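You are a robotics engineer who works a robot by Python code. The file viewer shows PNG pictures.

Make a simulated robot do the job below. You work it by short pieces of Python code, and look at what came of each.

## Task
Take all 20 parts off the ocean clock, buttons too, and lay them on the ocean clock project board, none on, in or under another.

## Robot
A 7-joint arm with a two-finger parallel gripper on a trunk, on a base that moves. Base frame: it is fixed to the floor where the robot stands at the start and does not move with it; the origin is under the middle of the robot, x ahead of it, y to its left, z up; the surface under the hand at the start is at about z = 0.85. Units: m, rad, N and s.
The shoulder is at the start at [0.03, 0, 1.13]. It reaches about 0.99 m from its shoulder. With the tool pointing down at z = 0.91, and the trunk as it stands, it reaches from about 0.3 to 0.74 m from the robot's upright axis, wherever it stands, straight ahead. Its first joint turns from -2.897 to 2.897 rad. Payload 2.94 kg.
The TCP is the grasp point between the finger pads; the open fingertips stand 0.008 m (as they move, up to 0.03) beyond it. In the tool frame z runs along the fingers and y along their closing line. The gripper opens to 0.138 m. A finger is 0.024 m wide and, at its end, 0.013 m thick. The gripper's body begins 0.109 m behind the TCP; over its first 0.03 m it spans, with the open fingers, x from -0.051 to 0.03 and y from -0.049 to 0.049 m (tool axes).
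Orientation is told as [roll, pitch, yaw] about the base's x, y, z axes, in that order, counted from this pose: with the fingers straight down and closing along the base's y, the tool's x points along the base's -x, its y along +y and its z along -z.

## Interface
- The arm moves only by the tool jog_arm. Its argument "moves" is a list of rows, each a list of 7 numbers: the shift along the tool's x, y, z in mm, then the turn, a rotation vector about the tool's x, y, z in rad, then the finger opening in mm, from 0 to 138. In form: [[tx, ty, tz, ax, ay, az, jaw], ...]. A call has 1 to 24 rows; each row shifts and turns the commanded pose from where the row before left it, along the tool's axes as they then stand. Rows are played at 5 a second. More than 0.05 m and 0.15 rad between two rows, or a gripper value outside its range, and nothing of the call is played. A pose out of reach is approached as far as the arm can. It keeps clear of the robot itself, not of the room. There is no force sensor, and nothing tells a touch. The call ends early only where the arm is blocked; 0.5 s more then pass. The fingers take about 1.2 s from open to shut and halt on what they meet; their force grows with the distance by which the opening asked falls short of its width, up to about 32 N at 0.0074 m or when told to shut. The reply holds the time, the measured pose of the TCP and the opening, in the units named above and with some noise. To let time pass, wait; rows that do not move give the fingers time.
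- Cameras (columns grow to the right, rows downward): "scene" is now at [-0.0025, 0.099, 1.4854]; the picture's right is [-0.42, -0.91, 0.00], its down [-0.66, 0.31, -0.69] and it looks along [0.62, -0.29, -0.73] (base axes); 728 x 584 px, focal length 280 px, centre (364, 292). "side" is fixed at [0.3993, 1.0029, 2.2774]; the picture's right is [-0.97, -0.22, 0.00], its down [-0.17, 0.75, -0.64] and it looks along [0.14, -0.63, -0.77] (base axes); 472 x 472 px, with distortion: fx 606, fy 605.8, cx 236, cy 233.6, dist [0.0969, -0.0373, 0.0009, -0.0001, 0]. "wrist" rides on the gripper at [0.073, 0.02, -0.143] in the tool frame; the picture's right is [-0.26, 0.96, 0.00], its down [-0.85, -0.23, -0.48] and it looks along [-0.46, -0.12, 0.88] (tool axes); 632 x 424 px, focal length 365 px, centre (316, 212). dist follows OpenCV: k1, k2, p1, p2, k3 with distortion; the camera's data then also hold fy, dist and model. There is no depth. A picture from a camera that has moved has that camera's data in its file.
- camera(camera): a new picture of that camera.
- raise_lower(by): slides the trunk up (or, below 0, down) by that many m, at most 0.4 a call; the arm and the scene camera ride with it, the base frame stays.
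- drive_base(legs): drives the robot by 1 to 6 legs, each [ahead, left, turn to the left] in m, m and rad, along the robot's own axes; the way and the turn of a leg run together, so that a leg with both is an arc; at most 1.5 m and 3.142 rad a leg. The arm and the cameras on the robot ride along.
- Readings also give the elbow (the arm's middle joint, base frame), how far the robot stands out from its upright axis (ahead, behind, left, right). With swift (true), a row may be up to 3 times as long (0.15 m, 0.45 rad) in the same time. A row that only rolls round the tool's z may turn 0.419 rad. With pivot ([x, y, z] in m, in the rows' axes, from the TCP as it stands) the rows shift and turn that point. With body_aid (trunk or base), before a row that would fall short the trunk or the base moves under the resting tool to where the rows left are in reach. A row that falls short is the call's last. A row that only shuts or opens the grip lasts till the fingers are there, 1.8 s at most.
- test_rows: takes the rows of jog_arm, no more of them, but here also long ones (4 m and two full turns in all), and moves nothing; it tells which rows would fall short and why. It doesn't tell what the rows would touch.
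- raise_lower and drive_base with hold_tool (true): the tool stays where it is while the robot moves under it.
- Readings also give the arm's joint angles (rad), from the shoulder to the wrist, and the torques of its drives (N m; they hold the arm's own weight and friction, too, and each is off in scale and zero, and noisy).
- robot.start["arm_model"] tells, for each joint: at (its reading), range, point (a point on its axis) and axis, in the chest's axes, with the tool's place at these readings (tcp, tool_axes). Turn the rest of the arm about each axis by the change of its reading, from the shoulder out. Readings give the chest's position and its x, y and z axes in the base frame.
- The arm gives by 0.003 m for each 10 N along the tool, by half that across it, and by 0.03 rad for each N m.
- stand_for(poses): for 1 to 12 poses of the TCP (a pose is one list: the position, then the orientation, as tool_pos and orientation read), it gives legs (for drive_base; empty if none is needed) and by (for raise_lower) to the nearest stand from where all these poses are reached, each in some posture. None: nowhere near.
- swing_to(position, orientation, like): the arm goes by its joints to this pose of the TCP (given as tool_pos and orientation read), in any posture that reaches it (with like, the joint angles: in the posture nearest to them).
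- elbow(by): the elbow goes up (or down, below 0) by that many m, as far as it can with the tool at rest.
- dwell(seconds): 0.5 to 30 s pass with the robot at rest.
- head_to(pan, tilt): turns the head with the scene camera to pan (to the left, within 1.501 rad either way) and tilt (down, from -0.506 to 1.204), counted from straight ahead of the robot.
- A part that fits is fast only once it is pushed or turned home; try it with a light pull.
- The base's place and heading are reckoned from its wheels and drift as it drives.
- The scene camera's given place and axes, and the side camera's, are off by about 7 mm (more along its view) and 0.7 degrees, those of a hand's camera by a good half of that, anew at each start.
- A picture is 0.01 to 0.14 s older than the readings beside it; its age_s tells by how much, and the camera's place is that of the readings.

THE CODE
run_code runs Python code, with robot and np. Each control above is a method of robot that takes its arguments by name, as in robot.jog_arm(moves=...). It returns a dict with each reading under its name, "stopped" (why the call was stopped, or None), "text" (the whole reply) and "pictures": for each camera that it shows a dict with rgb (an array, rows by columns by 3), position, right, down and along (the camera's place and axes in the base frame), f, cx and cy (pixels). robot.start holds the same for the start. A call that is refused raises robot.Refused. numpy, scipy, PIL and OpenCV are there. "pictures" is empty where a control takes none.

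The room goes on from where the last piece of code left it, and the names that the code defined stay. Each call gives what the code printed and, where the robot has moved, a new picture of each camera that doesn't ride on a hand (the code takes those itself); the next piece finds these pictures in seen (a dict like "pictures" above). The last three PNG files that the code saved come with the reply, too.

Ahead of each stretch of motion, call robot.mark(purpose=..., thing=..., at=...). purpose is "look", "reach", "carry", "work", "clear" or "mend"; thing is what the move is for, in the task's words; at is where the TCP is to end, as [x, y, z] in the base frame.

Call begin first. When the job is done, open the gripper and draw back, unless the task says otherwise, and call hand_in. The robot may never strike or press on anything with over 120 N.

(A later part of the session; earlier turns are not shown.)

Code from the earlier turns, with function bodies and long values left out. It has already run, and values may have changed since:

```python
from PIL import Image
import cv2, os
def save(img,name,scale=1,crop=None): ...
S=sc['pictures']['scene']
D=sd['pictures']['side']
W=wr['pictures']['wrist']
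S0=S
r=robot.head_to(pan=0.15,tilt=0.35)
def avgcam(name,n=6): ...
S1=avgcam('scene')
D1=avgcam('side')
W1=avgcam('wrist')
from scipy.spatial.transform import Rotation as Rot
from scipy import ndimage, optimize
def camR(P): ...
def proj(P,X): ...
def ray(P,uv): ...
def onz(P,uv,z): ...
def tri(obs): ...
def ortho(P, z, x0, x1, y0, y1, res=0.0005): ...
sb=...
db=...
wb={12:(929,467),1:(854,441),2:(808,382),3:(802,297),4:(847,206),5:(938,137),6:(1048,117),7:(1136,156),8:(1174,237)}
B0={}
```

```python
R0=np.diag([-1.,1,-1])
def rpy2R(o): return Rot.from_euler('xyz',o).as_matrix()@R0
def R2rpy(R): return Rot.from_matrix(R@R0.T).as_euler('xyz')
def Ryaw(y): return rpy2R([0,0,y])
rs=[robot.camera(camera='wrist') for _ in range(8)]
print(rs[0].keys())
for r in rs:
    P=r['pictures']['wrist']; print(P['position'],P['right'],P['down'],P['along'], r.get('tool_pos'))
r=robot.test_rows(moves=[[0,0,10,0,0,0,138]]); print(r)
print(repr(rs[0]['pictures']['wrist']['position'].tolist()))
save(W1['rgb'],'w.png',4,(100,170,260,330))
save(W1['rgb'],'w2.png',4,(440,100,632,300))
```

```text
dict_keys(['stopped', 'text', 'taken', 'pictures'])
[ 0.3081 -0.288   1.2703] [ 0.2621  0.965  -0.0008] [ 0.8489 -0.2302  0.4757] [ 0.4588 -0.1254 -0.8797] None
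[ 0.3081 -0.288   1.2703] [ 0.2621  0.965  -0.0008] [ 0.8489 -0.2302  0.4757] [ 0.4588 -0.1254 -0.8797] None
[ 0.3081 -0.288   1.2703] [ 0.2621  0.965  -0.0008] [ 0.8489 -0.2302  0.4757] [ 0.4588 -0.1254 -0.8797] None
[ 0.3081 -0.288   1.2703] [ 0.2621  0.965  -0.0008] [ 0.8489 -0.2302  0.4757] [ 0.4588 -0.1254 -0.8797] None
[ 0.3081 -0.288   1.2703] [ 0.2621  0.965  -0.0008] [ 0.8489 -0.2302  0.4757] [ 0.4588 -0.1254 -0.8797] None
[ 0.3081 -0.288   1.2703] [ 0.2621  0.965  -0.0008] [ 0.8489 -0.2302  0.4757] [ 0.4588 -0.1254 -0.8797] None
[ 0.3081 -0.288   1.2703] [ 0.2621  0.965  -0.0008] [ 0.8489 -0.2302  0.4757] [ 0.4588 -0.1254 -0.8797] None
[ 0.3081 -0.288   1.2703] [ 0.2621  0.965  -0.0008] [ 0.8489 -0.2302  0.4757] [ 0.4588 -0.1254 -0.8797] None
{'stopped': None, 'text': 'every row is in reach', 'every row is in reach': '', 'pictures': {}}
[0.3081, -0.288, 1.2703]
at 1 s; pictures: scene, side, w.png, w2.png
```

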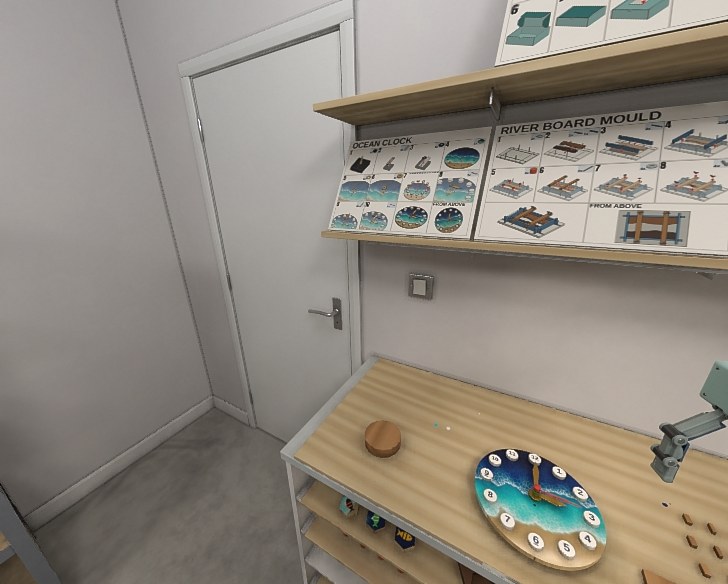

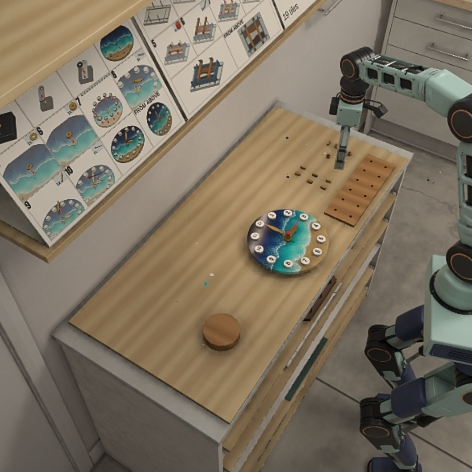

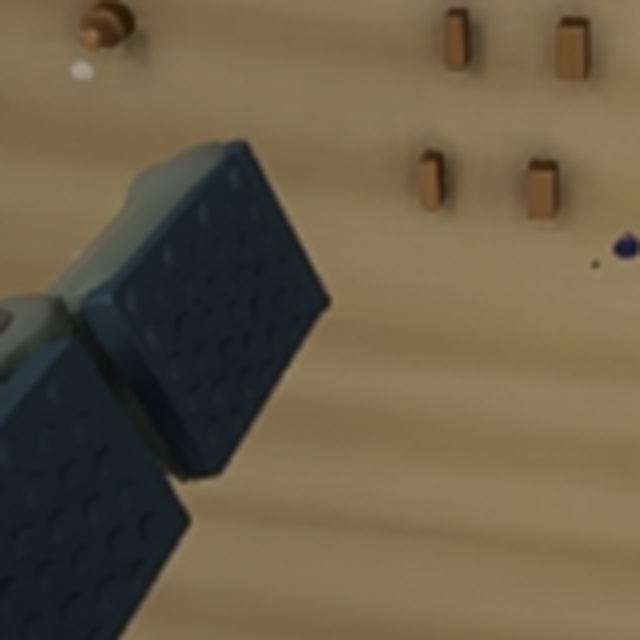

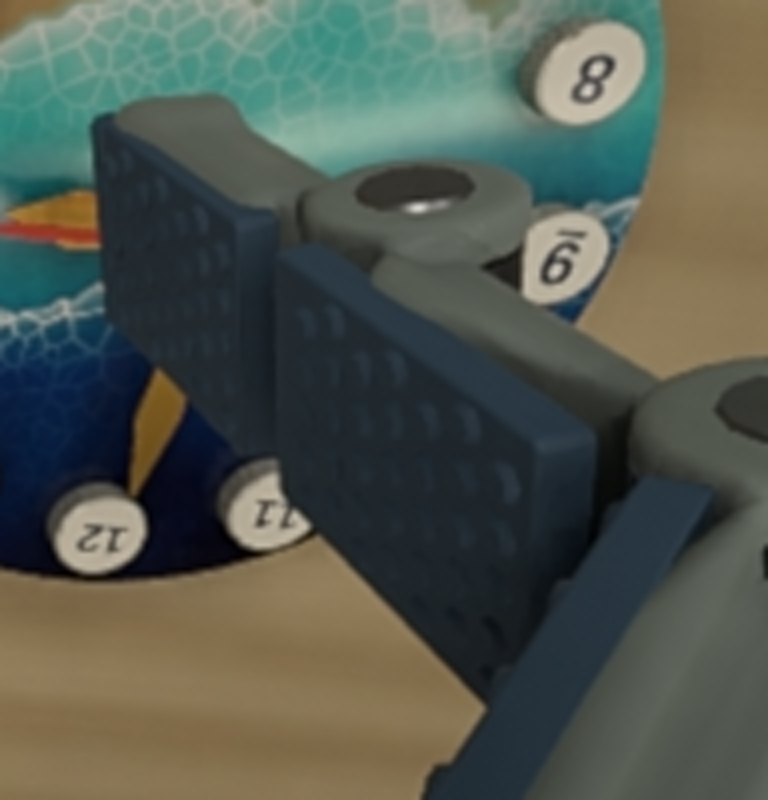

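```python
from scipy.spatial.transform import Slerp
ST={'p':np.array([0.38175,-0.3099,1.1275]),'R':rpy2R([-0.002,0,-0.001]),'jaw':138.,'r':robot.start}
CMD={'p':ST['p'].copy(),'R':ST['R'].copy(),'jaw':138.}
def plan(wps,smooth=0.4,start=None):
    s=start or CMD
    P=[s['p']];Rs=[s['R']];J=[s['jaw']];T=[0.]
    for w in wps:
        p=np.array(w.get('p',P[-1]),float)
        R=w['R'] if 'R' in w else (Ryaw(w['yaw']) if 'yaw' in w else Rs[-1])
        j=w.get('jaw',J[-1]); v=w.get('v',0.23)
        ang=Rot.from_matrix(Rs[-1].T@R).magnitude()
        d=max(np.linalg.norm(p-P[-1])/v,ang/w.get('w',0.72),abs(j-J[-1])/110.,w.get('t',0.01))
        P.append(p);Rs.append(R);J.append(j);T.append(T[-1]+d)
    T=np.array(T); n=int(np.ceil((T[-1]+smooth)/0.2-1e-6)); n=max(n,1)
    T=T*(n*0.2-smooth)/T[-1]
    sl=Slerp(T,Rot.from_matrix(np.array(Rs))); P=np.array(P)
    out=[]
    for k in range(1,n+1):
        ts=np.clip(k*0.2-np.linspace(0,smooth,21),0,T[-1]-1e-12)
        p=np.array([np.interp(ts,T,P[:,i]).mean() for i in range(3)])
        out.append((p,sl(ts).mean().as_matrix(),float(np.interp(ts,T,J).mean())))
    rows=[];p0,Ra=s['p'],s['R']
    for p,R,j in out:
        rows.append([*(Ra.T@(p-p0)*1000).round(4).tolist(),*Rot.from_matrix(Ra.T@R).as_rotvec().round(6).tolist(),round(min(138,max(0,j)),2)]); p0,Ra=p,R
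    return rows,out
LOG=[]
def upd(r):
    ST['p']=np.array(r['tool_pos']);ST['R']=rpy2R(r['orientation']);ST['jaw']=r['opening']*1000;ST['r']=r
def report(r):
    e=(ST['p']-CMD['p'])*1000; er=Rot.from_matrix(ST['R']@CMD['R'].T).as_rotvec()
    print('t',r['clock'],'pos',r['tool_pos'],'ori',r['orientation'],'open',r['opening'],'| err mm',e.round(1),er.round(3),'| stopped',r['stopped'])
    print('   q',r['joint angles'],'tau',r['joint torques'],'chest',r['chest position'])
def go(wps,smooth=0.4,quiet=False,**kw):
    rows,out=plan(wps,smooth)
    for i in range(0,len(rows),24):
        r=robot.jog_arm(moves=rows[i:i+24],**kw); upd(r)
        p,R,j=out[min(i+23,len(out)-1)]; CMD.update(p=p,R=R,jaw=j)
        LOG.append((dict(CMD),{k:v for k,v in r.items() if k!='pictures'}))
        if r['stopped']:
            print('STOPPED',r['text']); raise RuntimeError('stopped')
    if not quiet: report(r)
    return r
def grip(j,quiet=False):
    r=robot.jog_arm(moves=[[0,0,0,0,0,0,j]]); upd(r); CMD['jaw']=j
    LOG.append((dict(CMD),{k:v for k,v in r.items() if k!='pictures'}))
    if not quiet: report(r)
    return r
VIEWS={}
def snap(name,n=3):
    P=avgcam('wrist',n); P['tp']=ST['p'].copy(); P['tR']=ST['R'].copy(); P['jaw']=ST['jaw']; VIEWS[name]=P; return P
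W1['tp']=ST['p'].copy();W1['tR']=ST['R'].copy();W1['jaw']=137.9;VIEWS['start']=W1
robot.mark(purpose='look',thing='ocean clock',at=ST['p'].tolist())
r=robot.head_to(pan=-0.15,tilt=0.85)
S2=avgcam('scene')
robot.mark(purpose='reach',thing='second hand',at=[0.5,-0.15,0.94])
r=go([dict(p=[0.46,-0.20,1.075],yaw=-0.7,jaw=80)])
print(r['text'], r['pictures'].keys())
P=snap('a'); save(P['rgb'],'w.png',2)
for V in VIEWS.values(): print(V['tR'].T@(V['position']-V['tp']), camR(V)@V['tR'])
```

```text
t 4.6 pos [0.4604, -0.1972, 1.0751] ori [0.004, 0.005, -0.697] open 0.0802 | err mm [0.4 2.8 0.1] [0.006 0.001 0.003] | stopped None
   q [0.335, 0.312, -0.12, 1.693, 0.045, 1.143, 0.227] tau [1.69, -14.21, 1.02, -7.04, 0.22, -0.06, 0.06] chest [0.0001, -0.0002, 1.1294]
clock: 4.6
tool_pos: [0.4604, -0.1972, 1.0751]
orientation: [0.004, 0.005, -0.697]
opening: 0.0802
joint angles: [0.335, 0.312, -0.12, 1.693, 0.045, 1.143, 0.227]
joint torques: [1.69, -14.21, 1.02, -7.04, 0.22, -0.06, 0.06]
elbow: [0.1643, -0.0491, 1.4622]
joints allow a turn about the tool's z of: [2.967, -4.189]
trunk travel left (down, up): [-0.35, 0.104]
robot x, y, heading: [-0.0046, 0.0004, 0.001]
stands out: [0.514, 0.283, 0.283, 0.283]
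chest position: [0.0001, -0.0002, 1.1294]
chest axes: [[1.0, 0.0, 0.0001], [0.0, 1.0, -0.0001], [-0.0001, 0.0001, 1.0]]
head pan, tilt: [-0.148, 0.85] dict_keys([])
[ 0.0737  0.0215 -0.1428] [[-0.2612  0.9653 -0.0011]
 [-0.8492 -0.2303 -0.4752]
 [-0.459  -0.1232  0.8799]]
[ 0.0738  0.0207 -0.143 ] [[-0.2618  0.9651  0.0011]
 [-0.8482 -0.2296 -0.4773]
 [-0.4604 -0.1258  0.8787]]
at 5 s; pictures: scene, side, w.png
```

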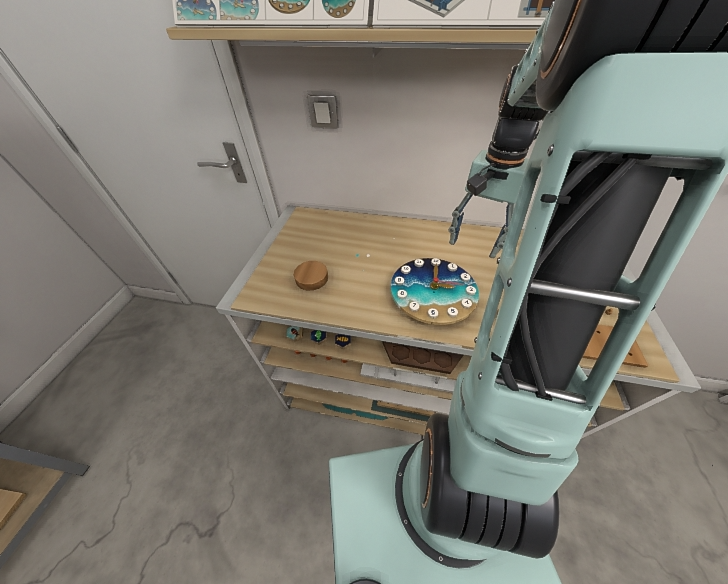

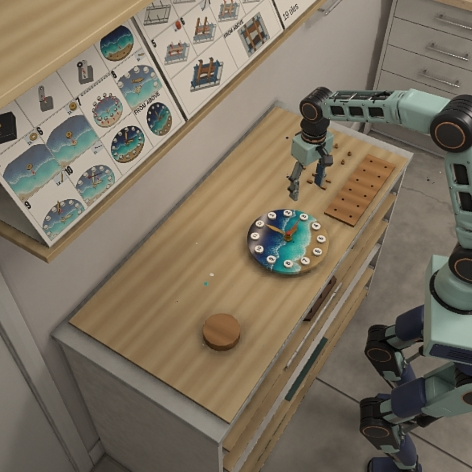

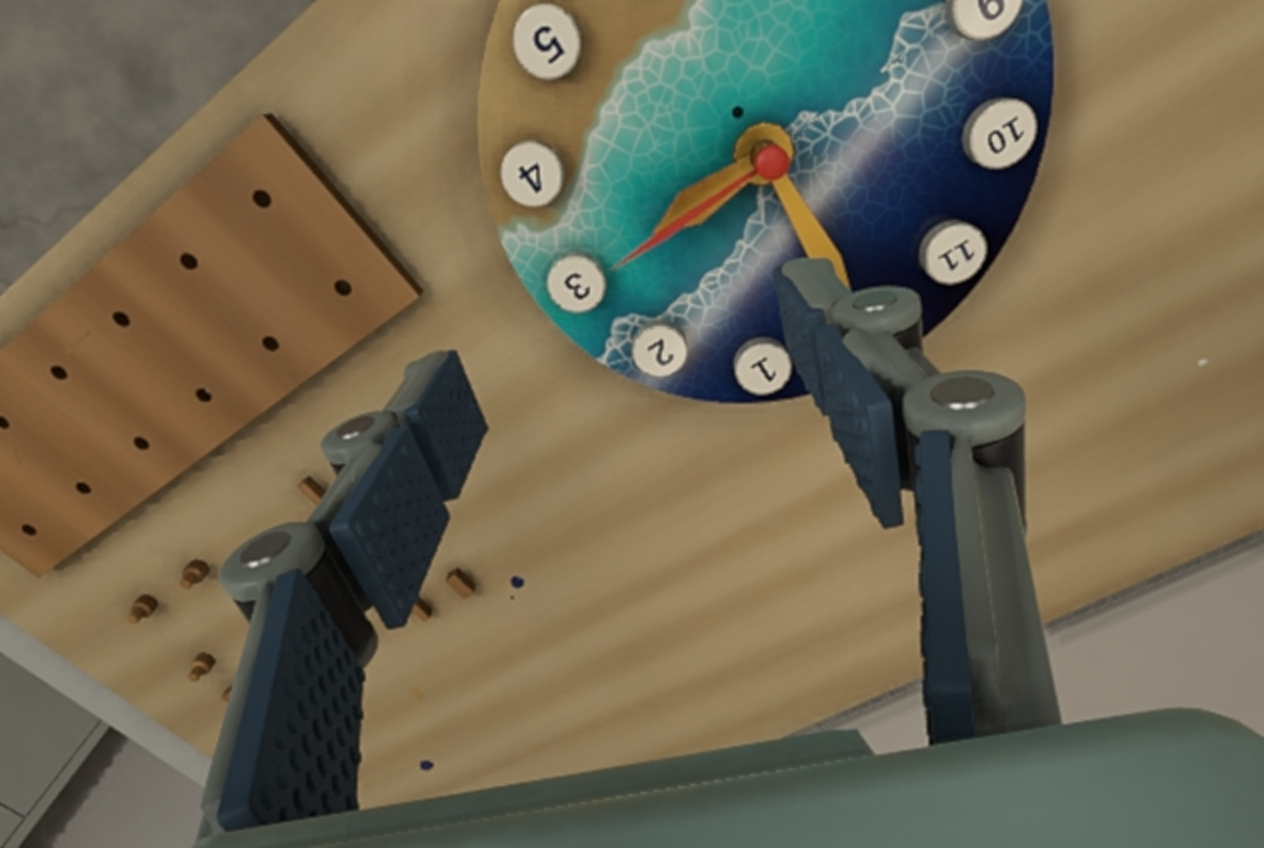

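```python
r=go([dict(p=[0.49,-0.165,1.015],yaw=-1.35,jaw=50)])
P=snap('b'); save(P['rgb'],'w.png',2)
for V in VIEWS.values(): print(V['tR'].T@(V['position']-V['tp']), camR(V)@V['tR'])
for i in range(4):
    Q=robot.camera(camera='wrist')['pictures']['wrist']; print(Q['position'],Q['along'],Q['right'])
```

```text
t 6.7 pos [0.4903, -0.1632, 1.0157] ori [0.0, 0.001, -1.352] open 0.0544 | err mm [0.3 1.8 0.7] [ 0.001  0.    -0.002] | stopped None
   q [0.18, 0.415, -0.208, 1.728, 0.099, 1.007, 0.93] tau [1.14, -15.99, 0.48, -6.48, 0.14, -0.07, 0.08] chest [0.0002, -0.0003, 1.1294]
[ 0.0737  0.0215 -0.1428] [[-0.2612  0.9653 -0.0011]
 [-0.8492 -0.2303 -0.4752]
 [-0.459  -0.1232  0.8799]]
[ 0.0738  0.0207 -0.143 ] [[-0.2618  0.9651  0.0011]
 [-0.8482 -0.2296 -0.4773]
 [-0.4604 -0.1258  0.8787]]
[ 0.0733  0.0183 -0.1434] [[-0.2642  0.9645 -0.0002]
 [-0.848  -0.2324 -0.4762]
 [-0.4593 -0.1257  0.8793]]
[ 0.4923 -0.0878  1.1592] [-0.0232 -0.4748 -0.8798] [ 0.9988 -0.0486 -0.0001]
[ 0.4923 -0.0878  1.1592] [-0.0232 -0.4748 -0.8798] [ 0.9988 -0.0486 -0.0001]
[ 0.4923 -0.0878  1.1592] [-0.0232 -0.4748 -0.8798] [ 0.9988 -0.0486 -0.0001]
[ 0.4923 -0.0878  1.1592] [-0.0232 -0.4748 -0.8798] [ 0.9988 -0.0486 -0.0001]
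at 7 s; pictures: scene, side, w.png
```

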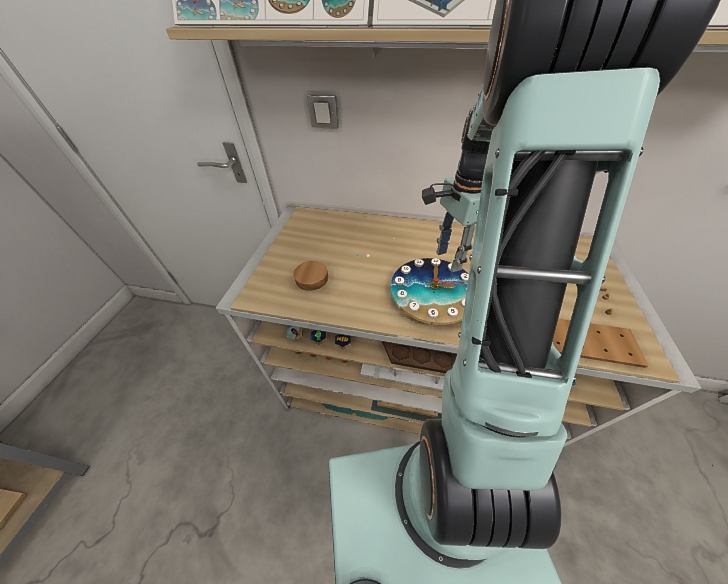

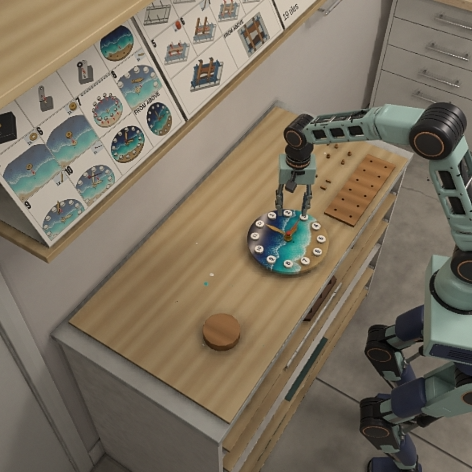

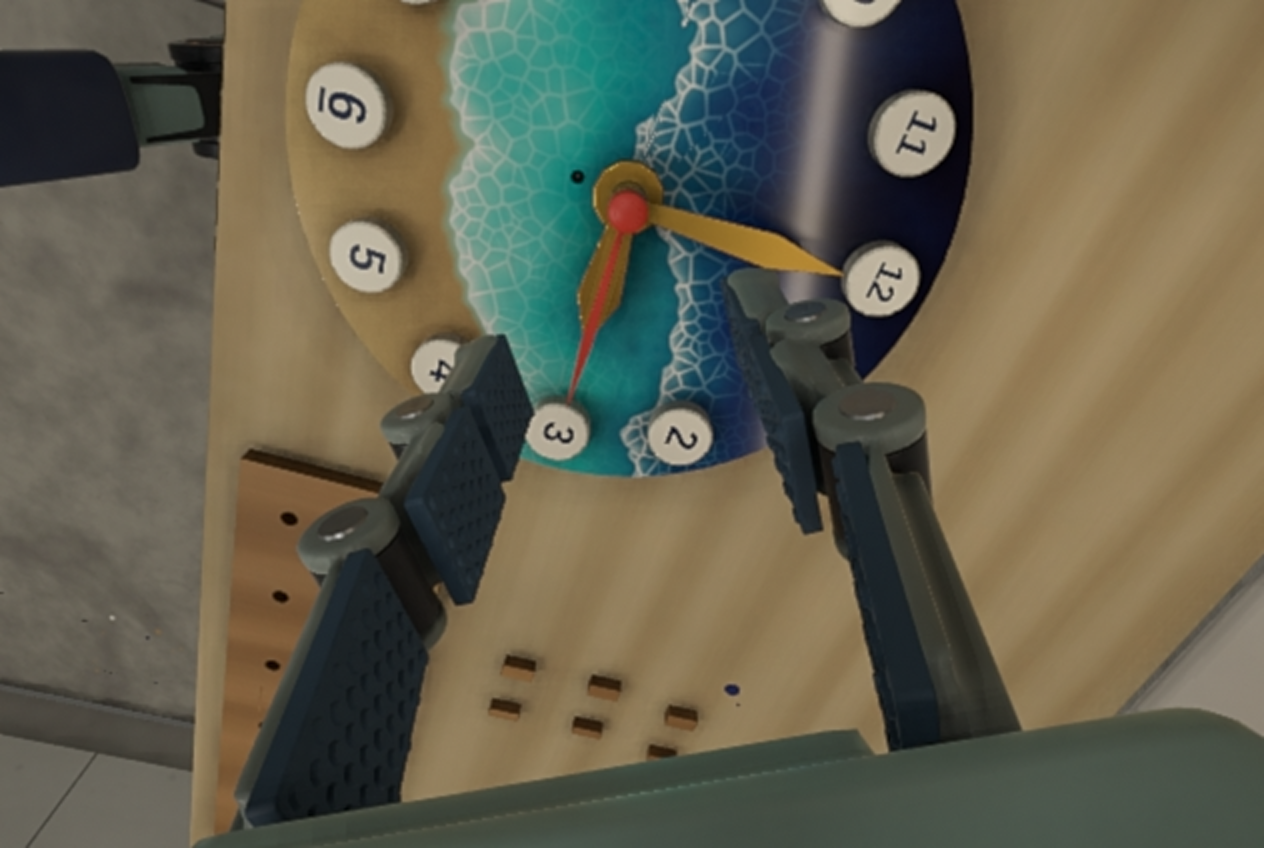

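```python
def sample(P,X,chan=None):
    uv=proj(P,X.reshape(-1,3))-0.5
    img=P['rgb'].astype(np.float32)
    out=np.stack([ndimage.map_coordinates(img[...,c],[uv[:,1],uv[:,0]],order=1,cval=np.nan) for c in range(3)],-1)
    return out.reshape(X.shape[:-1]+(3,))
def circfit(P,c,r,dr=0.003,feat=lambda a:a.min(-1),sign=-1,iters=3,fixr=False,angs=None):
    c=np.array(c,float)
    th=np.linspace(0,2*np.pi,72,endpoint=False) if angs is None else angs
    for it in range(iters):
        rs=np.linspace(max(r-dr,0.0002),r+dr,61)
        X=c+np.stack([np.outer(np.cos(th),rs),np.outer(np.sin(th),rs),np.zeros((len(th),len(rs)))],-1)
        v=feat(sample(P,X)); ok=~np.isnan(v).any(1); v=np.nan_to_num(v)
        g=sign*ndimage.gaussian_filter1d(v,0.0004/(rs[1]-rs[0]),axis=1,order=1,mode='nearest')
        i=g.argmax(1); st=g.max(1); ok&=(i>1)&(i<59)&(st>0.3*np.median(st[ok]) if ok.any() else False)
        if ok.sum()<10: return None
        pts=c[:2]+np.c_[np.cos(th),np.sin(th)][ok]*rs[i[ok]][:,None]
        f=lambda p:np.linalg.norm(pts-p[:2],axis=1)-(r if fixr else p[2])
        s=optimize.least_squares(f,[c[0],c[1],r],loss='cauchy',f_scale=0.0002,x_scale=0.001)
        c[:2]=s.x[:2]; r=r if fixr else s.x[2]; res=f(s.x); dr=max(dr*0.7,0.0015)
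    return c,r,(np.abs(res)<0.0004).sum()/len(th)
clicks={'start':{('b',k):v for k,v in wb.items()},
 'a':{('b',5):(547,41),('b',4):(532,173),('b',3):(576,284),('b',2):(660,350),('b',1):(762,368),('b',11):(953,253),('b',10):(1000,133)},
 'b':{('b',6):(346,106),('b',5):(366,257),('b',3):(558,431),('b',2):(680,436),('b',12):(882,279),('b',11):(913,133)}}
hs={'start':{(0,1):(618,155),(1,1):(518,145),(2,1):(417,135),(3,1):(315,126),(4,1):(211,116),(5,1):(107,106),(0,0):(627,42),(1,0):(519,32),(2,0):(411,20)},
 'a':{(0,0):(262,198),(1,0):(189,261),(2,0):(121,319),(3,0):(59,372),(0,1):(343,288),(1,1):(270,344),(2,1):(204,395),(3,1):(141,443),(4,1):(83,488),(5,1):(29,529)},
 'b':{(0,0):(289,518),(1,0):(280,596),(2,0):(272,665)}}
def blob(P,uv,rad=6,feat=lambda a:-a.mean(-1)):
    uv=np.array(uv,float)
    for _ in range(3):
        x0,y0=(uv-0.5).round().astype(int); a=feat(P['rgb'][max(y0-rad,0):y0+rad+1,max(x0-rad,0):x0+rad+1].astype(float))
        lo=np.percentile(a,30); w=np.clip((a-lo)/(a.max()-lo)-0.25,0,0.5)
        yy,xx=np.mgrid[:a.shape[0],:a.shape[1]]
        uv=np.array([(w*xx).sum()/w.sum()+max(x0-rad,0)+0.5,(w*yy).sum()/w.sum()+max(y0-rad,0)+0.5])
    return uv
OBS={}
for n,cl in clicks.items():
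    P=VIEWS[n]
    for key,uv in cl.items():
        c=onz(P,np.array(uv)/2,0.89)[0]; f=circfit(P,c,0.0138)
        print(n,key,f[0],round(f[1],5),round(f[2],2)); OBS[n,key]=proj(P,f[0])[0]
    for key,uv in hs[n].items(): OBS[n,('h',)+key]=blob(P,np.array(uv)/2)
for n,uv in {'start':(513,463),'a':(517,582),'b':(732,689)}.items(): OBS[n,('blue',)]=blob(VIEWS[n],np.array(uv)/2,5,lambda a:-a[...,0])
for n,uv in {'start':(1047,608),'a':(1202,362)}.items(): OBS[n,('white',)]=blob(VIEWS[n],np.array(uv)/2,4,lambda a:a[...,2])
for n,uv in {'a':(738,112),'b':(577,177)}.items(): OBS[n,('pin',)]=blob(VIEWS[n],np.array(uv)/2,6,lambda a:-a[...,1])
CP0=np.array([0.0733,0.020,-0.143]); CR0=camR(dict(right=[-0.2625,0.9649,0],down=[-0.8485,-0.2308,-0.4762],along=[-0.4595,-0.125,0.8793]))
def toolpose(V,src):
    if src=='read': return V['tp'],V['tR']
    R=camR(V).T@CR0; return V['position']-R@CP0,R
def corr(V,he,src='cam',d=np.zeros(6)):
    p,R=toolpose(V,src); p=p+d[:3]; R=Rot.from_rotvec(d[3:]).as_matrix()@R
    Rc=Rot.from_rotvec(he[3:6]).as_matrix()@CR0@R.T
    Q=dict(V); Q.update(position=p+R@(CP0+he[:3]),right=Rc[0],down=Rc[1],along=Rc[2],f=V['f']*(1+he[6]),P=p,R=R); return Q
def BA(src,sp=0.0003,sr=0.0005,sf=1e-4,verbose=True):
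    names=sorted({n for n,k in OBS}); keys=[k for k in dict.fromkeys(k for n,k in OBS) if sum(1 for n,kk in OBS if kk==k)>1]
    X0=np.array([tri([(VIEWS[n],uv) for (n,kk),uv in OBS.items() if kk==k])[0] for k in keys])
    per={n:[(keys.index(k),uv) for (nn,k),uv in OBS.items() if nn==n and k in keys] for n in names}
    def f(x,parts=False):
        he=x[:7]; d=x[7:7+6*len(names)].reshape(-1,6); X=x[7+6*len(names):].reshape(-1,3); out=[]
        for i,n in enumerate(names):
            if per[n]: out.append((proj(corr(VIEWS[n],he,src,d[i]),X[[a for a,b in per[n]]])-np.array([b for a,b in per[n]])).ravel()/0.2)
        if parts: return out
        bz=X[[i for i,k in enumerate(keys) if k[0]=='b'],2]; hz=X[[i for i,k in enumerate(keys) if k[0]=='h'],2]
        return np.concatenate(out+[he[:3]/0.003,he[3:6]/0.006,he[6:]/sf,d[:,:3].ravel()/sp,d[:,3:].ravel()/sr,(bz-bz.mean())/0.0003,(hz-hz.mean())/0.0003])
    s=optimize.least_squares(f,np.r_[np.zeros(7+6*len(names)),X0.ravel()],x_scale=0.001,loss='soft_l1',f_scale=2)
    he=s.x[:7]; d=s.x[7:7+6*len(names)].reshape(-1,6); X=dict(zip(keys,s.x[7+6*len(names):].reshape(-1,3)))
    if verbose:
        print(src,'cost',s.cost,'he',he,'sd',np.sqrt(np.diag(np.linalg.inv(s.jac.T@s.jac)))[:7]); print('rms px',[round(0.2*np.sqrt((o**2).mean()),2) for o in f(s.x,True)])
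        for n,dd in zip(names,d): print('  ',n,(dd*1000).round(2))
    return he,dict(zip(names,d)),X
for src in ('read','cam'):
    he,dv,X=BA(src)
    for k in X: print(k,X[k])
```

```text
start ('b', 12) [ 0.5836 -0.1739  0.89  ] 0.01364 0.89
start ('b', 1) [ 0.5539 -0.2158  0.89  ] 0.01369 0.81
start ('b', 2) [ 0.5072 -0.2374  0.89  ] 0.01359 0.93
start ('b', 3) [ 0.4553 -0.2326  0.89  ] 0.01294 0.74
start ('b', 4) [ 0.4136 -0.2028  0.89  ] 0.01314 0.99
start ('b', 5) [ 0.3922 -0.1559  0.89  ] 0.01319 1.0
start ('b', 6) [ 0.3971 -0.1044  0.89  ] 0.01326 1.0
start ('b', 7) [ 0.4269 -0.0622  0.89  ] 0.01331 0.94
start ('b', 8) [ 0.4741 -0.0404  0.89  ] 0.01348 0.83
a ('b', 5) [ 0.3916 -0.1567  0.89  ] 0.01319 0.9
a ('b', 4) [ 0.413  -0.2037  0.89  ] 0.0132 0.96
a ('b', 3) [ 0.4554 -0.2337  0.89  ] 0.01346 0.88
a ('b', 2) [ 0.5066 -0.2387  0.89  ] 0.01303 0.85
a ('b', 1) [ 0.5539 -0.2172  0.89  ] 0.01355 0.93
a ('b', 11) [ 0.5891 -0.1233  0.89  ] 0.0136 0.96
a ('b', 10) [ 0.5676 -0.0761  0.89  ] 0.01362 0.96
b ('b', 6) [ 0.3941 -0.1061  0.89  ] 0.01328 0.99
b ('b', 5) [ 0.3892 -0.1579  0.89  ] 0.01322 0.93
b ('b', 3) [ 0.4534 -0.2359  0.89  ] 0.01335 0.64
b ('b', 2) [ 0.5053 -0.2408  0.89  ] 0.01361 0.83
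b ('b', 12) [ 0.5832 -0.1767  0.89  ] 0.01368 0.99
b ('b', 11) [ 0.5882 -0.1246  0.89  ] 0.01369 0.99
read cost 22.00055736297457 he [-0.0053  0.0016 -0.0002  0.004   0.0026  0.0093 -0.    ] sd [0.0012 0.0012 0.003  0.0012 0.0028 0.0051 0.0001]
rms px [np.float64(0.13), np.float64(0.11), np.float64(0.09)]
   a [-0.26 -0.34  0.25 -0.65  0.33  0.76]
   b [ 0.17  0.08 -0.39  0.24 -0.16 -0.97]
   start [ 0.07  0.23  0.1   0.39 -0.08  0.13]
('b', 12) [ 0.5832 -0.1779  0.8994]
('b', 1) [ 0.5544 -0.2191  0.8996]
('b', 2) [ 0.5088 -0.2404  0.8996]
('b', 3) [ 0.4587 -0.2361  0.8995]
('b', 4) [ 0.4173 -0.2071  0.8994]
('b', 5) [ 0.3961 -0.1616  0.8993]
('b', 6) [ 0.4005 -0.1116  0.8994]
('h', 0, 1) [ 0.3688 -0.3132  0.8702]
('h', 1, 1) [ 0.351  -0.362   0.8703]
('h', 2, 1) [ 0.3332 -0.411   0.8703]
('h', 3, 1) [ 0.3155 -0.4599  0.8702]
('h', 4, 1) [ 0.2976 -0.5089  0.8702]
('h', 5, 1) [ 0.2798 -0.558   0.8702]
('h', 0, 0) [ 0.3199 -0.2953  0.8703]
('h', 1, 0) [ 0.3021 -0.3443  0.8703]
('h', 2, 0) [ 0.2843 -0.3931  0.8703]
('b', 11) [ 0.5876 -0.1277  0.8995]
('blue',) [ 0.5391 -0.4321  0.8604]
('white',) [ 0.7594 -0.0904  0.8589]
('pin',) [ 0.4746 -0.138   0.893 ]
cam cost 20.476613996630263 he [-0.0037  0.0013 -0.      0.0033  0.0033  0.0049  0.    ] sd [0.0013 0.0011 0.003  0.0012 0.0026 0.0047 0.0001]
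rms px [np.float64(0.12), np.float64(0.1), np.float64(0.08)]
   a [-0.96 -0.29  0.14 -0.29  0.4   0.25]
   b [ 0.35  0.02 -0.49  0.14 -0.06  0.17]
   start [ 0.22  0.27  0.27  0.33 -0.24 -0.43]
('b', 12) [ 0.5808 -0.1768  0.9003]
('b', 1) [ 0.5519 -0.2177  0.9003]
('b', 2) [ 0.5063 -0.2388  0.9004]
('b', 3) [ 0.4563 -0.2343  0.9003]
('b', 4) [ 0.4152 -0.2052  0.9002]
('b', 5) [ 0.3942 -0.1597  0.9001]
('b', 6) [ 0.3988 -0.1098  0.9001]
('h', 0, 1) [ 0.3664 -0.3108  0.8708]
('h', 1, 1) [ 0.3485 -0.3595  0.8708]
('h', 2, 1) [ 0.3305 -0.4082  0.8708]
('h', 3, 1) [ 0.3126 -0.4569  0.8708]
('h', 4, 1) [ 0.2946 -0.5057  0.8708]
('h', 5, 1) [ 0.2767 -0.5544  0.8708]
('h', 0, 0) [ 0.3176 -0.2928  0.8708]
('h', 1, 0) [ 0.2997 -0.3416  0.8708]
('h', 2, 0) [ 0.2817 -0.3902  0.8708]
('b', 11) [ 0.5854 -0.1268  0.9003]
('blue',) [ 0.5356 -0.4297  0.8615]
('white',) [ 0.7559 -0.0903  0.8608]
('pin',) [ 0.4726 -0.1365  0.8936]
at 7 s; pictures: none, as the robot has not moved
```

```python
SRC='cam'
def CV(n): return corr(VIEWS[n],he,SRC,dv.get(n,np.zeros(6)))
def zoom(P,c,half,scale,grid=True,marks=None,gain=1.0):
    x0,y0=int(c[0]-half),int(c[1]-half); x0=max(0,min(x0,P['rgb'].shape[1]-2*half)); y0=max(0,min(y0,P['rgb'].shape[0]-2*half))
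    a=cv2.resize(P['rgb'][y0:y0+2*half,x0:x0+2*half],None,fx=scale,fy=scale,interpolation=cv2.INTER_CUBIC)
    a=np.ascontiguousarray((255*np.clip(a/255.,0,1)**(1/gain)).astype(np.uint8))
    if grid:
        for x in range((x0+9)//10*10,x0+2*half,10):
            cv2.line(a,((x-x0)*scale,0),((x-x0)*scale,8),(255,255,255),1); cv2.putText(a,str(x),((x-x0)*scale+2,20),0,0.4,(255,255,255),1)
        for y in range((y0+9)//10*10,y0+2*half,10):
            cv2.line(a,(0,(y-y0)*scale),(8,(y-y0)*scale),(255,255,255),1); cv2.putText(a,str(y),(10,(y-y0)*scale+4),0,0.4,(255,255,255),1)
    for m in marks or []:
        pts,col=m[0],m[1]; q=((np.atleast_2d(pts)-[x0,y0])*scale*16-8).round().astype(np.int32)
        if len(m)>2: cv2.polylines(a,[q],m[2],col,1,cv2.LINE_AA,4)
        else:
            for u in q: cv2.circle(a,tuple(int(t) for t in u),40,col,-1,cv2.LINE_AA,4)
    print('crop origin',x0,y0,'scale',scale)
    return a
def ring(c,r,n=48):
    t=np.linspace(0,2*np.pi,n,endpoint=False); return np.array(c)+np.c_[r*np.cos(t),r*np.sin(t),0*t]
Image.fromarray(np.hstack([zoom(VIEWS['a'],(380,80),35,10),zoom(VIEWS['b'],(314,104),35,10)])).save('z1.png')
Image.fromarray(np.vstack([np.hstack([zoom(VIEWS[n],c1,40,8,gain=1.6),zoom(VIEWS[n],c2,40,8,gain=1.6)]) for n,c1,c2 in [('a',(228,200),(405,160)),('b',(248,195),(380,160))]])).save('z2.png')
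Image.fromarray(np.hstack([zoom(W1,(160,230),40,8,gain=1.6),zoom(W1,(480,155),40,8,gain=1.6)])).save('z3.png')
print(tri([(CV('a'),np.array([770,161])/2),(CV('b'),np.array([629,213])/2)]))
```

```text
crop origin 345 45 scale 10
crop origin 279 69 scale 10
crop origin 188 160 scale 8
crop origin 365 120 scale 8
crop origin 208 155 scale 8
crop origin 340 120 scale 8
crop origin 120 190 scale 8
crop origin 440 115 scale 8
(array([ 0.4897, -0.1436,  0.9177]), [array([-0. ,  0.8]), array([-0.6, -0.8])])
at 7 s; pictures: z1.png, z2.png, z3.png
```

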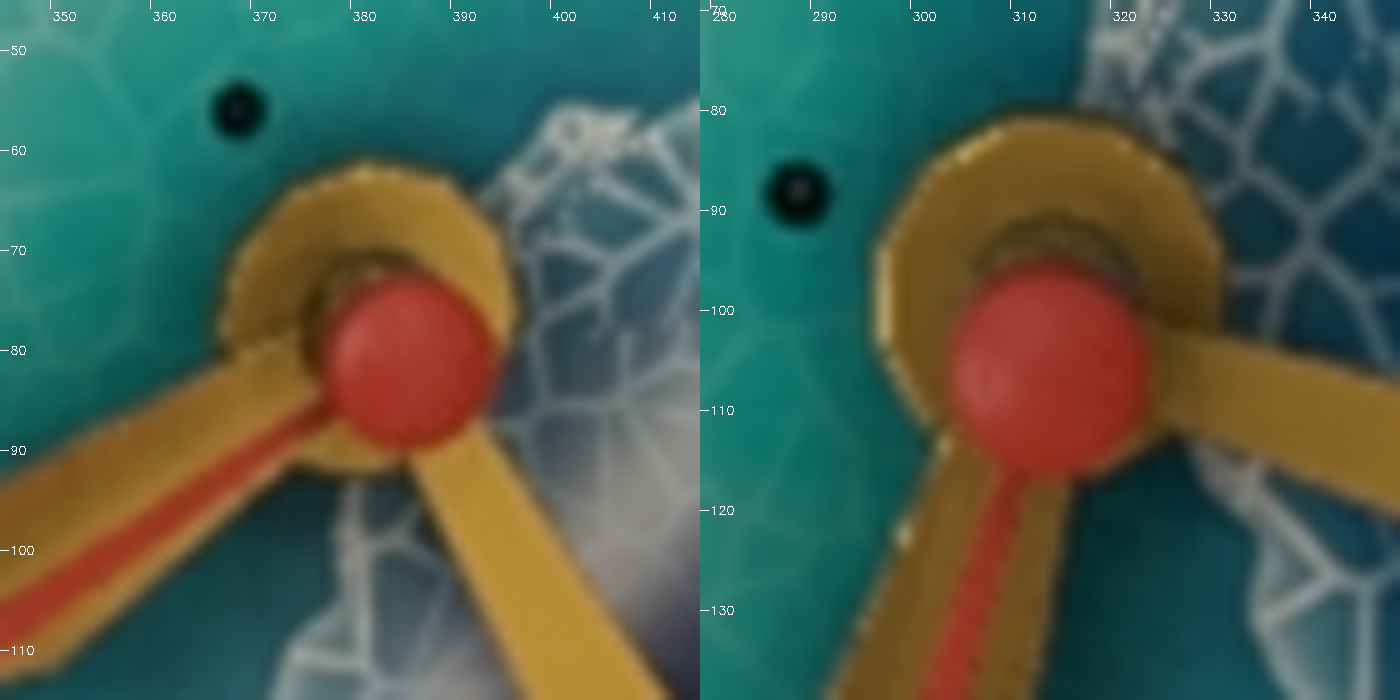

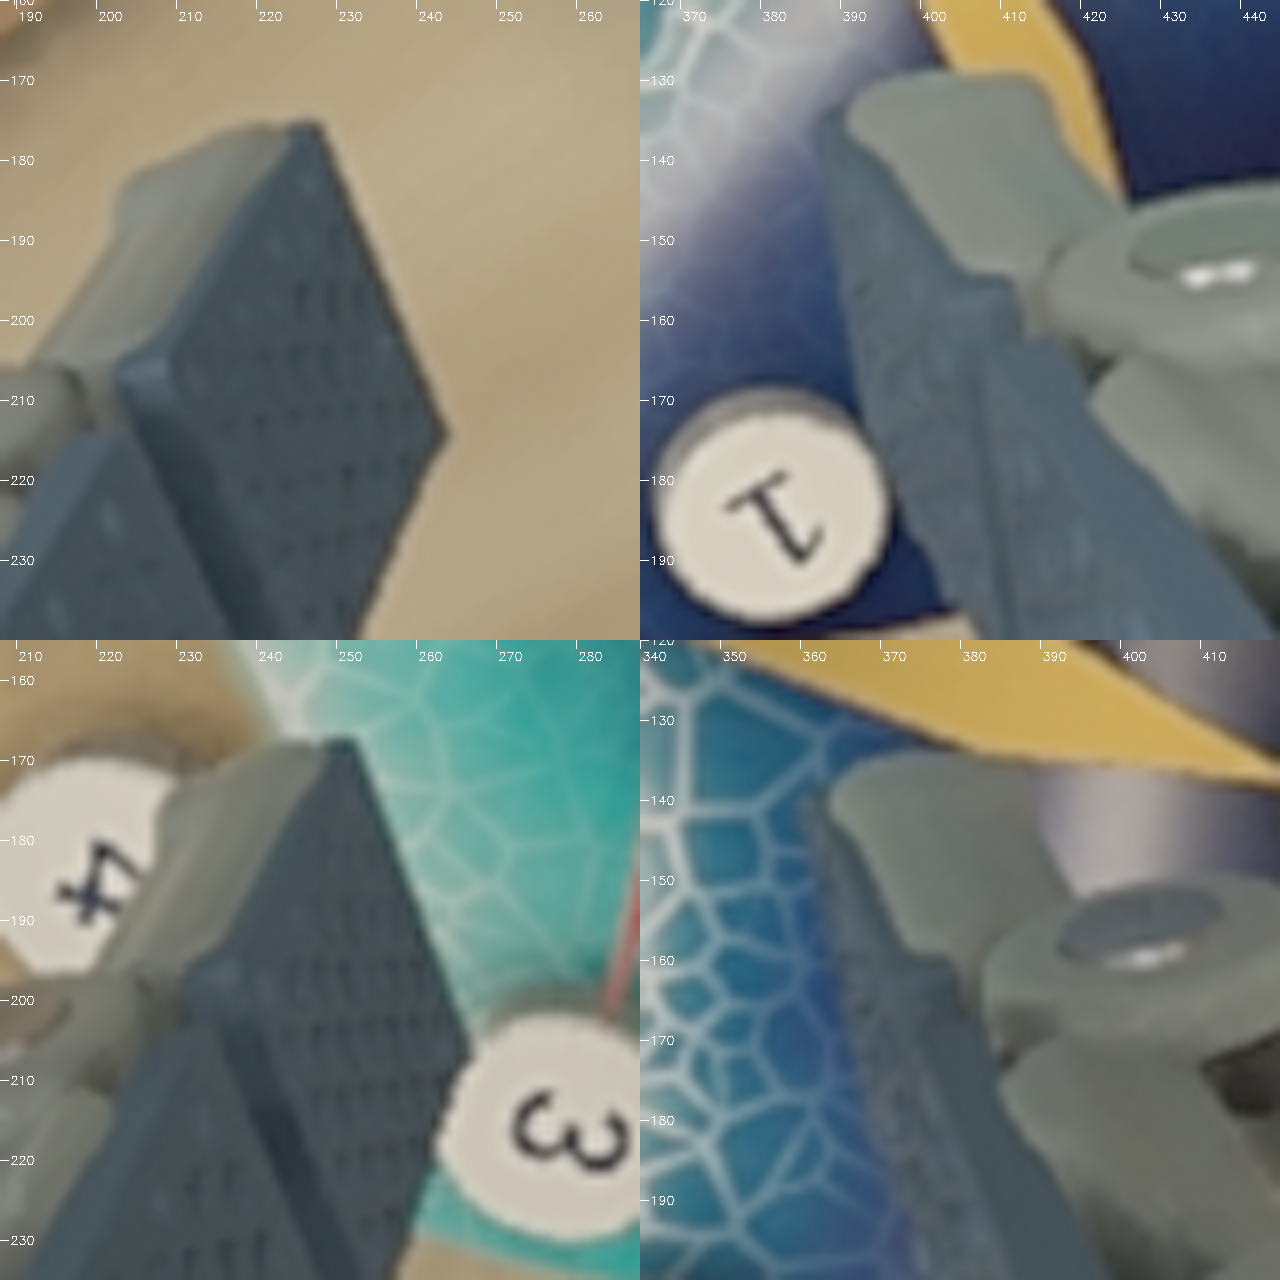

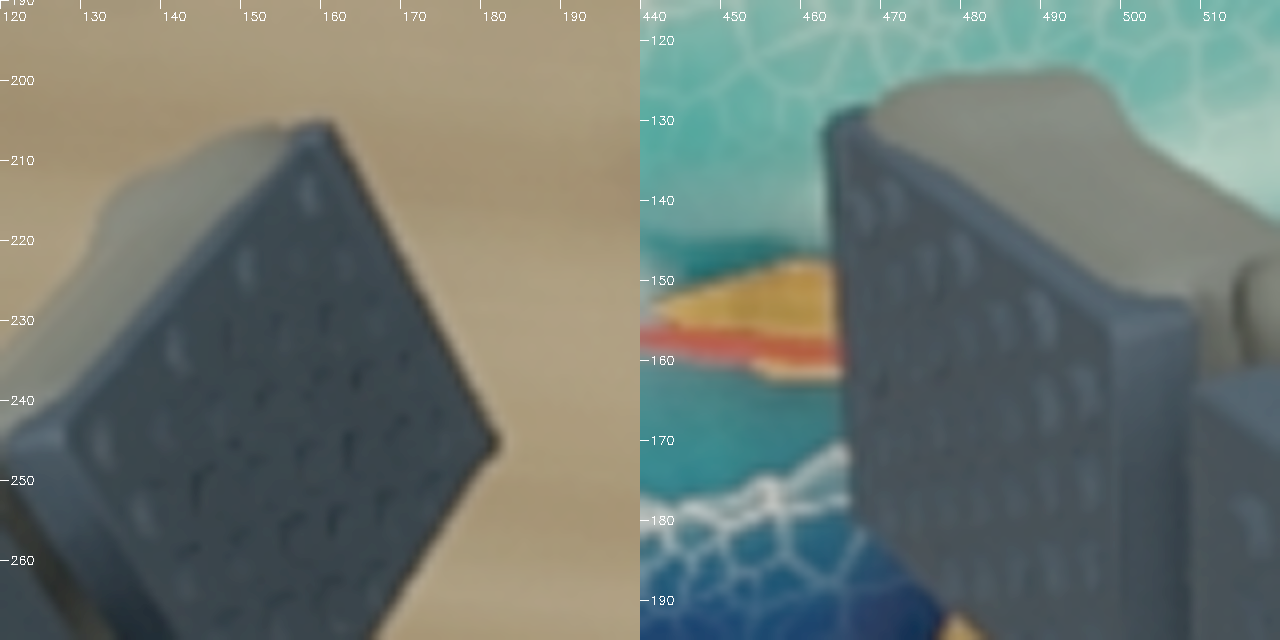

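```python
FT=[ # opening mm, side(y sign), x sign, pixel
(137.9,-1,1,(161.0,205.3)),(137.9,-1,-1,(182.6,245.2)),(137.9,1,1,(463.0,130.2)),(137.9,1,-1,(466.3,180.0)),
(80,-1,1,(227.6,175.2)),(80,-1,-1,(243.9,214.3)),(80,1,1,(386.8,135.8)),
(50,-1,1,(252.2,167.5)),(50,-1,-1,(267.0,206.5)),(50,1,1,(361.0,139.8))]
def toolcam(he):
    Rc=Rot.from_rotvec(he[3:6]).as_matrix()@CR0
    return dict(position=CP0+he[:3],right=Rc[0],down=Rc[1],along=Rc[2],f=364.9*(1+he[6]),cx=316.,cy=212.)
TC=toolcam(he)
for o,sy,sx,uv in FT:
    d=ray(TC,uv)[0]; t=(sy*o/2000-TC['position'][1])/d[1]; t2=(sx*0.011-TC['position'][0])/d[0]
    print(o,sy,sx,(TC['position']+t*d)*1000,(TC['position']+t2*d)*1000)
def ftres(he,fp,ops):
    TC=toolcam(he)
    return np.concatenate([proj(TC,[sx*fp[0],sy*(o/2000+fp[1]),fp[2+ops.index(o)]])[0]-uv for o,sy,sx,uv in FT])
ops=sorted({f[0] for f in FT})
s=optimize.least_squares(lambda x:np.r_[ftres(np.r_[x[:6],0],x[6:],ops)/0.4,(x[:3]-he[:3])/[0.0013,0.0011,0.003],(x[3:6]-he[3:6])/[0.0012,0.0026,0.0047],x[7]/0.001],np.r_[he[:6],0.011,0,[0.02]*len(ops)],x_scale=0.001)
print(s.x,ops,s.fun.round(1),np.sqrt(np.diag(np.linalg.inv(s.jac.T@s.jac))))
```

```text
137.9 -1 1 [ 13.0134 -68.95     6.1982] [ 11.     -72.1609  11.5056]
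137.9 -1 -1 [-10.0744 -68.95     6.4885] [-11.     -69.9985   8.225 ]
137.9 1 1 [11.994  68.95    8.2968] [11.     69.7713 10.907 ]
137.9 1 -1 [-11.904   68.95     9.0894] [-11.      68.422    7.4027]
80 -1 1 [ 13.1975 -40.      23.7253] [ 11.     -42.3886  30.2197]
80 -1 -1 [ -9.7061 -40.      23.8066] [-11.     -41.0003  26.5278]
80 1 1 [10.4175 40.     30.1037] [11.     39.8164 28.4003]
50 -1 1 [ 16.0442 -25.      17.2985] [ 11.     -29.3618  32.3926]
50 -1 -1 [ -5.486 -25.     17.492] [-11.     -28.4014  29.2766]
50 1 1 [ 35.2934  25.     -40.4355] [11.     27.5948 32.1665]
[-0.0012  0.0028 -0.      0.0025  0.0027  0.0069  0.0121  0.0033  0.0362  0.0353  0.0146] [50, 80, 137.9] [ 1.5  0.5  0.2  0.5 -1.2  1.7 -0.  -0.  -3.2 -0.5 -3.8 -1.3  5.4 -5.   3.1  0.1  2.7  1.1 -4.5  2.3  1.9  1.3  0.  -0.7 -0.2  0.4  3.3] [0.0003 0.0005 0.003  0.0012 0.0023 0.0012 0.0001 0.0002 0.0031 0.0031 0.0031]
at 7 s; pictures: none, as the robot has not moved
```

```python
FT=[({50:54.4,80:80.2}.get(o,o),a,b,c) for o,a,b,c in FT]
ops=sorted({f[0] for f in FT})
s=optimize.least_squares(lambda x:np.r_[ftres(np.r_[x[:6],0],x[6:],ops)/0.4,(x[:3]-he[:3])/[0.0013,0.0011,0.003],(x[3:6]-he[3:6])/[0.0012,0.0026,0.0047],x[7]/0.001],np.r_[he[:6],0.011,0,[0.02]*len(ops)],x_scale=0.001)
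print(s.x,ops,s.fun.round(1),np.sqrt(np.diag(np.linalg.inv(s.jac.T@s.jac))))
P=avgcam('wrist',2)
print(P['position'],P['along'])
Image.fromarray(np.hstack([zoom(P,c1,40,8,gain=1.6) for c1 in [(248,195),(380,160)]])).save('z2.png')
```

```text
[-0.004   0.0019 -0.      0.0032  0.0026  0.0074  0.0116  0.0006  0.0295  0.027   0.0085] [54.4, 80.2, 137.9] [ 0.9 -0.1 -0.3  0.1 -0.6  1.2  0.5 -0.3 -0.3  0.3 -0.8  0.1  1.7 -2.2  0.5 -0.4  0.2  0.5 -1.8  0.6 -0.2  0.5  0.  -0.  -0.3  0.5  0.6] [0.0003 0.0004 0.003  0.0012 0.0023 0.0012 0.0001 0.0002 0.0031 0.0031 0.0031]
[ 0.4923 -0.0878  1.1592] [-0.0232 -0.4748 -0.8798]
crop origin 208 155 scale 8
crop origin 340 120 scale 8
at 7 s; pictures: z2.png
```

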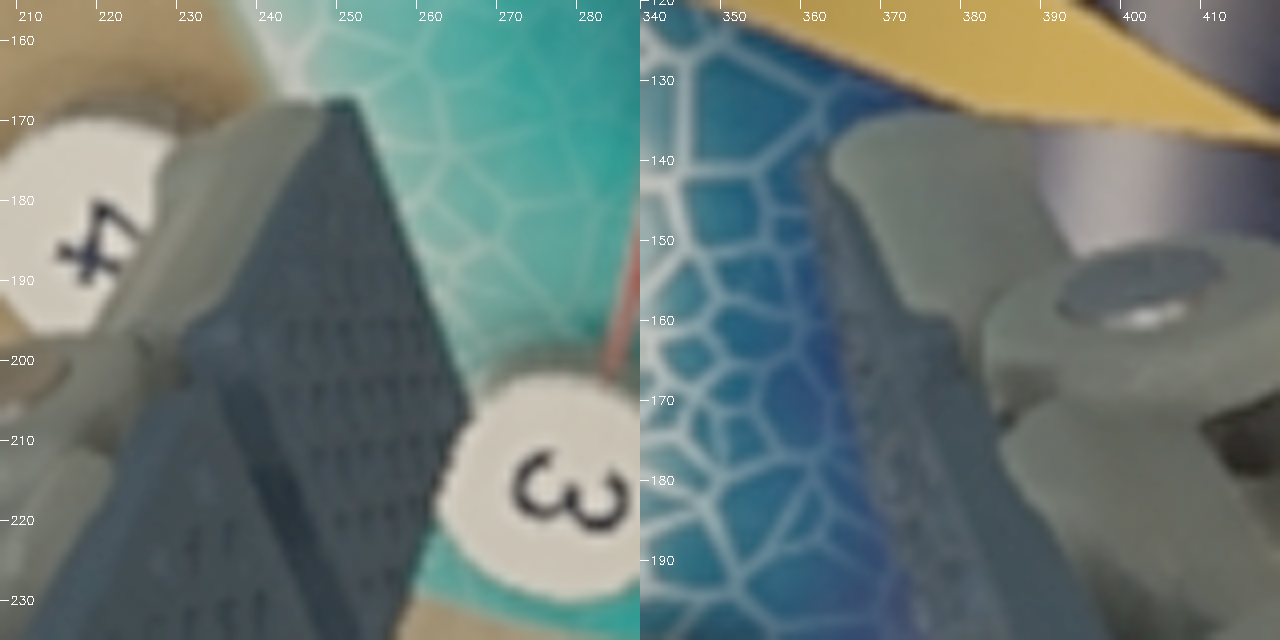

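```python
he=np.r_[s.x[:6],0]
def plan(wps,smooth=0.4,start=None):
    s=start or CMD
    P=[s['p']];Rs=[s['R']];J=[s['jaw']];T=[0.]
    for w in wps:
        p=np.array(w.get('p',P[-1]),float)
        R=w['R'] if 'R' in w else (Ryaw(w['yaw']) if 'yaw' in w else Rs[-1])
        j=w.get('jaw',J[-1]); v=w.get('v',0.23)
        ang=Rot.from_matrix(Rs[-1].T@R).magnitude()
        d=max(np.linalg.norm(p-P[-1])/v,ang/w.get('w',0.72),abs(j-J[-1])/110.,w.get('t',0.01))
        P.append(p);Rs.append(R);J.append(j);T.append(T[-1]+d)
    T=np.array(T); n=int(np.ceil((T[-1]+smooth)/0.2-1e-6)); n=max(n,1)
    T=T*(n*0.2-smooth)/T[-1]
    sl=Slerp(T,Rot.from_matrix(np.array(Rs))); P=np.array(P)
    out=[]
    for k in range(1,n+1):
        ts=np.clip(k*0.2-np.linspace(0,smooth,21),0,T[-1]-1e-12)
        p=np.array([np.interp(ts,T,P[:,i]).mean() for i in range(3)])
        seg=min(len(T)-1,max(1,int(np.searchsorted(T,k*0.2-smooth))))
        out.append((p,sl(ts).mean().as_matrix(),float(J[seg])))
    rows=[];p0,Ra=s['p'],s['R']
    for p,R,j in out:
        rows.append([*(Ra.T@(p-p0)*1000).round(4).tolist(),*Rot.from_matrix(Ra.T@R).as_rotvec().round(6).tolist(),round(min(138,max(0,j)),2)]); p0,Ra=p,R
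    return rows,out
TY=-0.352
U12=np.array([np.cos(TY),np.sin(TY),0]); U9=np.array([-np.sin(TY),np.cos(TY),0]); UZ=np.array([0,0,1.])
def cmperr(V):
    p,R=toolpose(V,'cam'); print('cam-pose',p,R2rpy(R),'minus cmd',((p-CMD['p'])*1000).round(1),Rot.from_matrix(R@CMD['R'].T).as_rotvec(),'minus read',((p-V['tp'])*1000).round(1))
r=go([dict(p=[0.4897,-0.1436,0.972],yaw=TY-np.pi/2,jaw=24)])
P=snap('c'); cmperr(P); save(P['rgb'],'w.png',2)
Image.fromarray(zoom(P,(312,155),70,8,gain=1.4)).save('z1.png')
```

```text
t 8.3 pos [0.4905, -0.1413, 0.9715] ori [-0.003, 0.004, -1.924] open 0.0235 | err mm [ 0.8  2.3 -0.5] [ 0.005  0.001 -0.001] | stopped None
   q [0.054, 0.473, -0.309, 1.799, 0.18, 0.901, 1.48] tau [1.4, -15.56, -0.45, -6.68, 0.21, -0.06, 0.09] chest [0.0002, -0.0003, 1.1294]
cam-pose [ 0.4893 -0.1395  0.971 ] [-0.0033  0.0015 -1.9239] minus cmd [-0.4  4.1 -1. ] [ 0.0026  0.0025 -0.0011] minus read [-1.2  1.8 -0.5]
crop origin 242 85 scale 8
at 8 s; pictures: scene, side, w.png, z1.png
```

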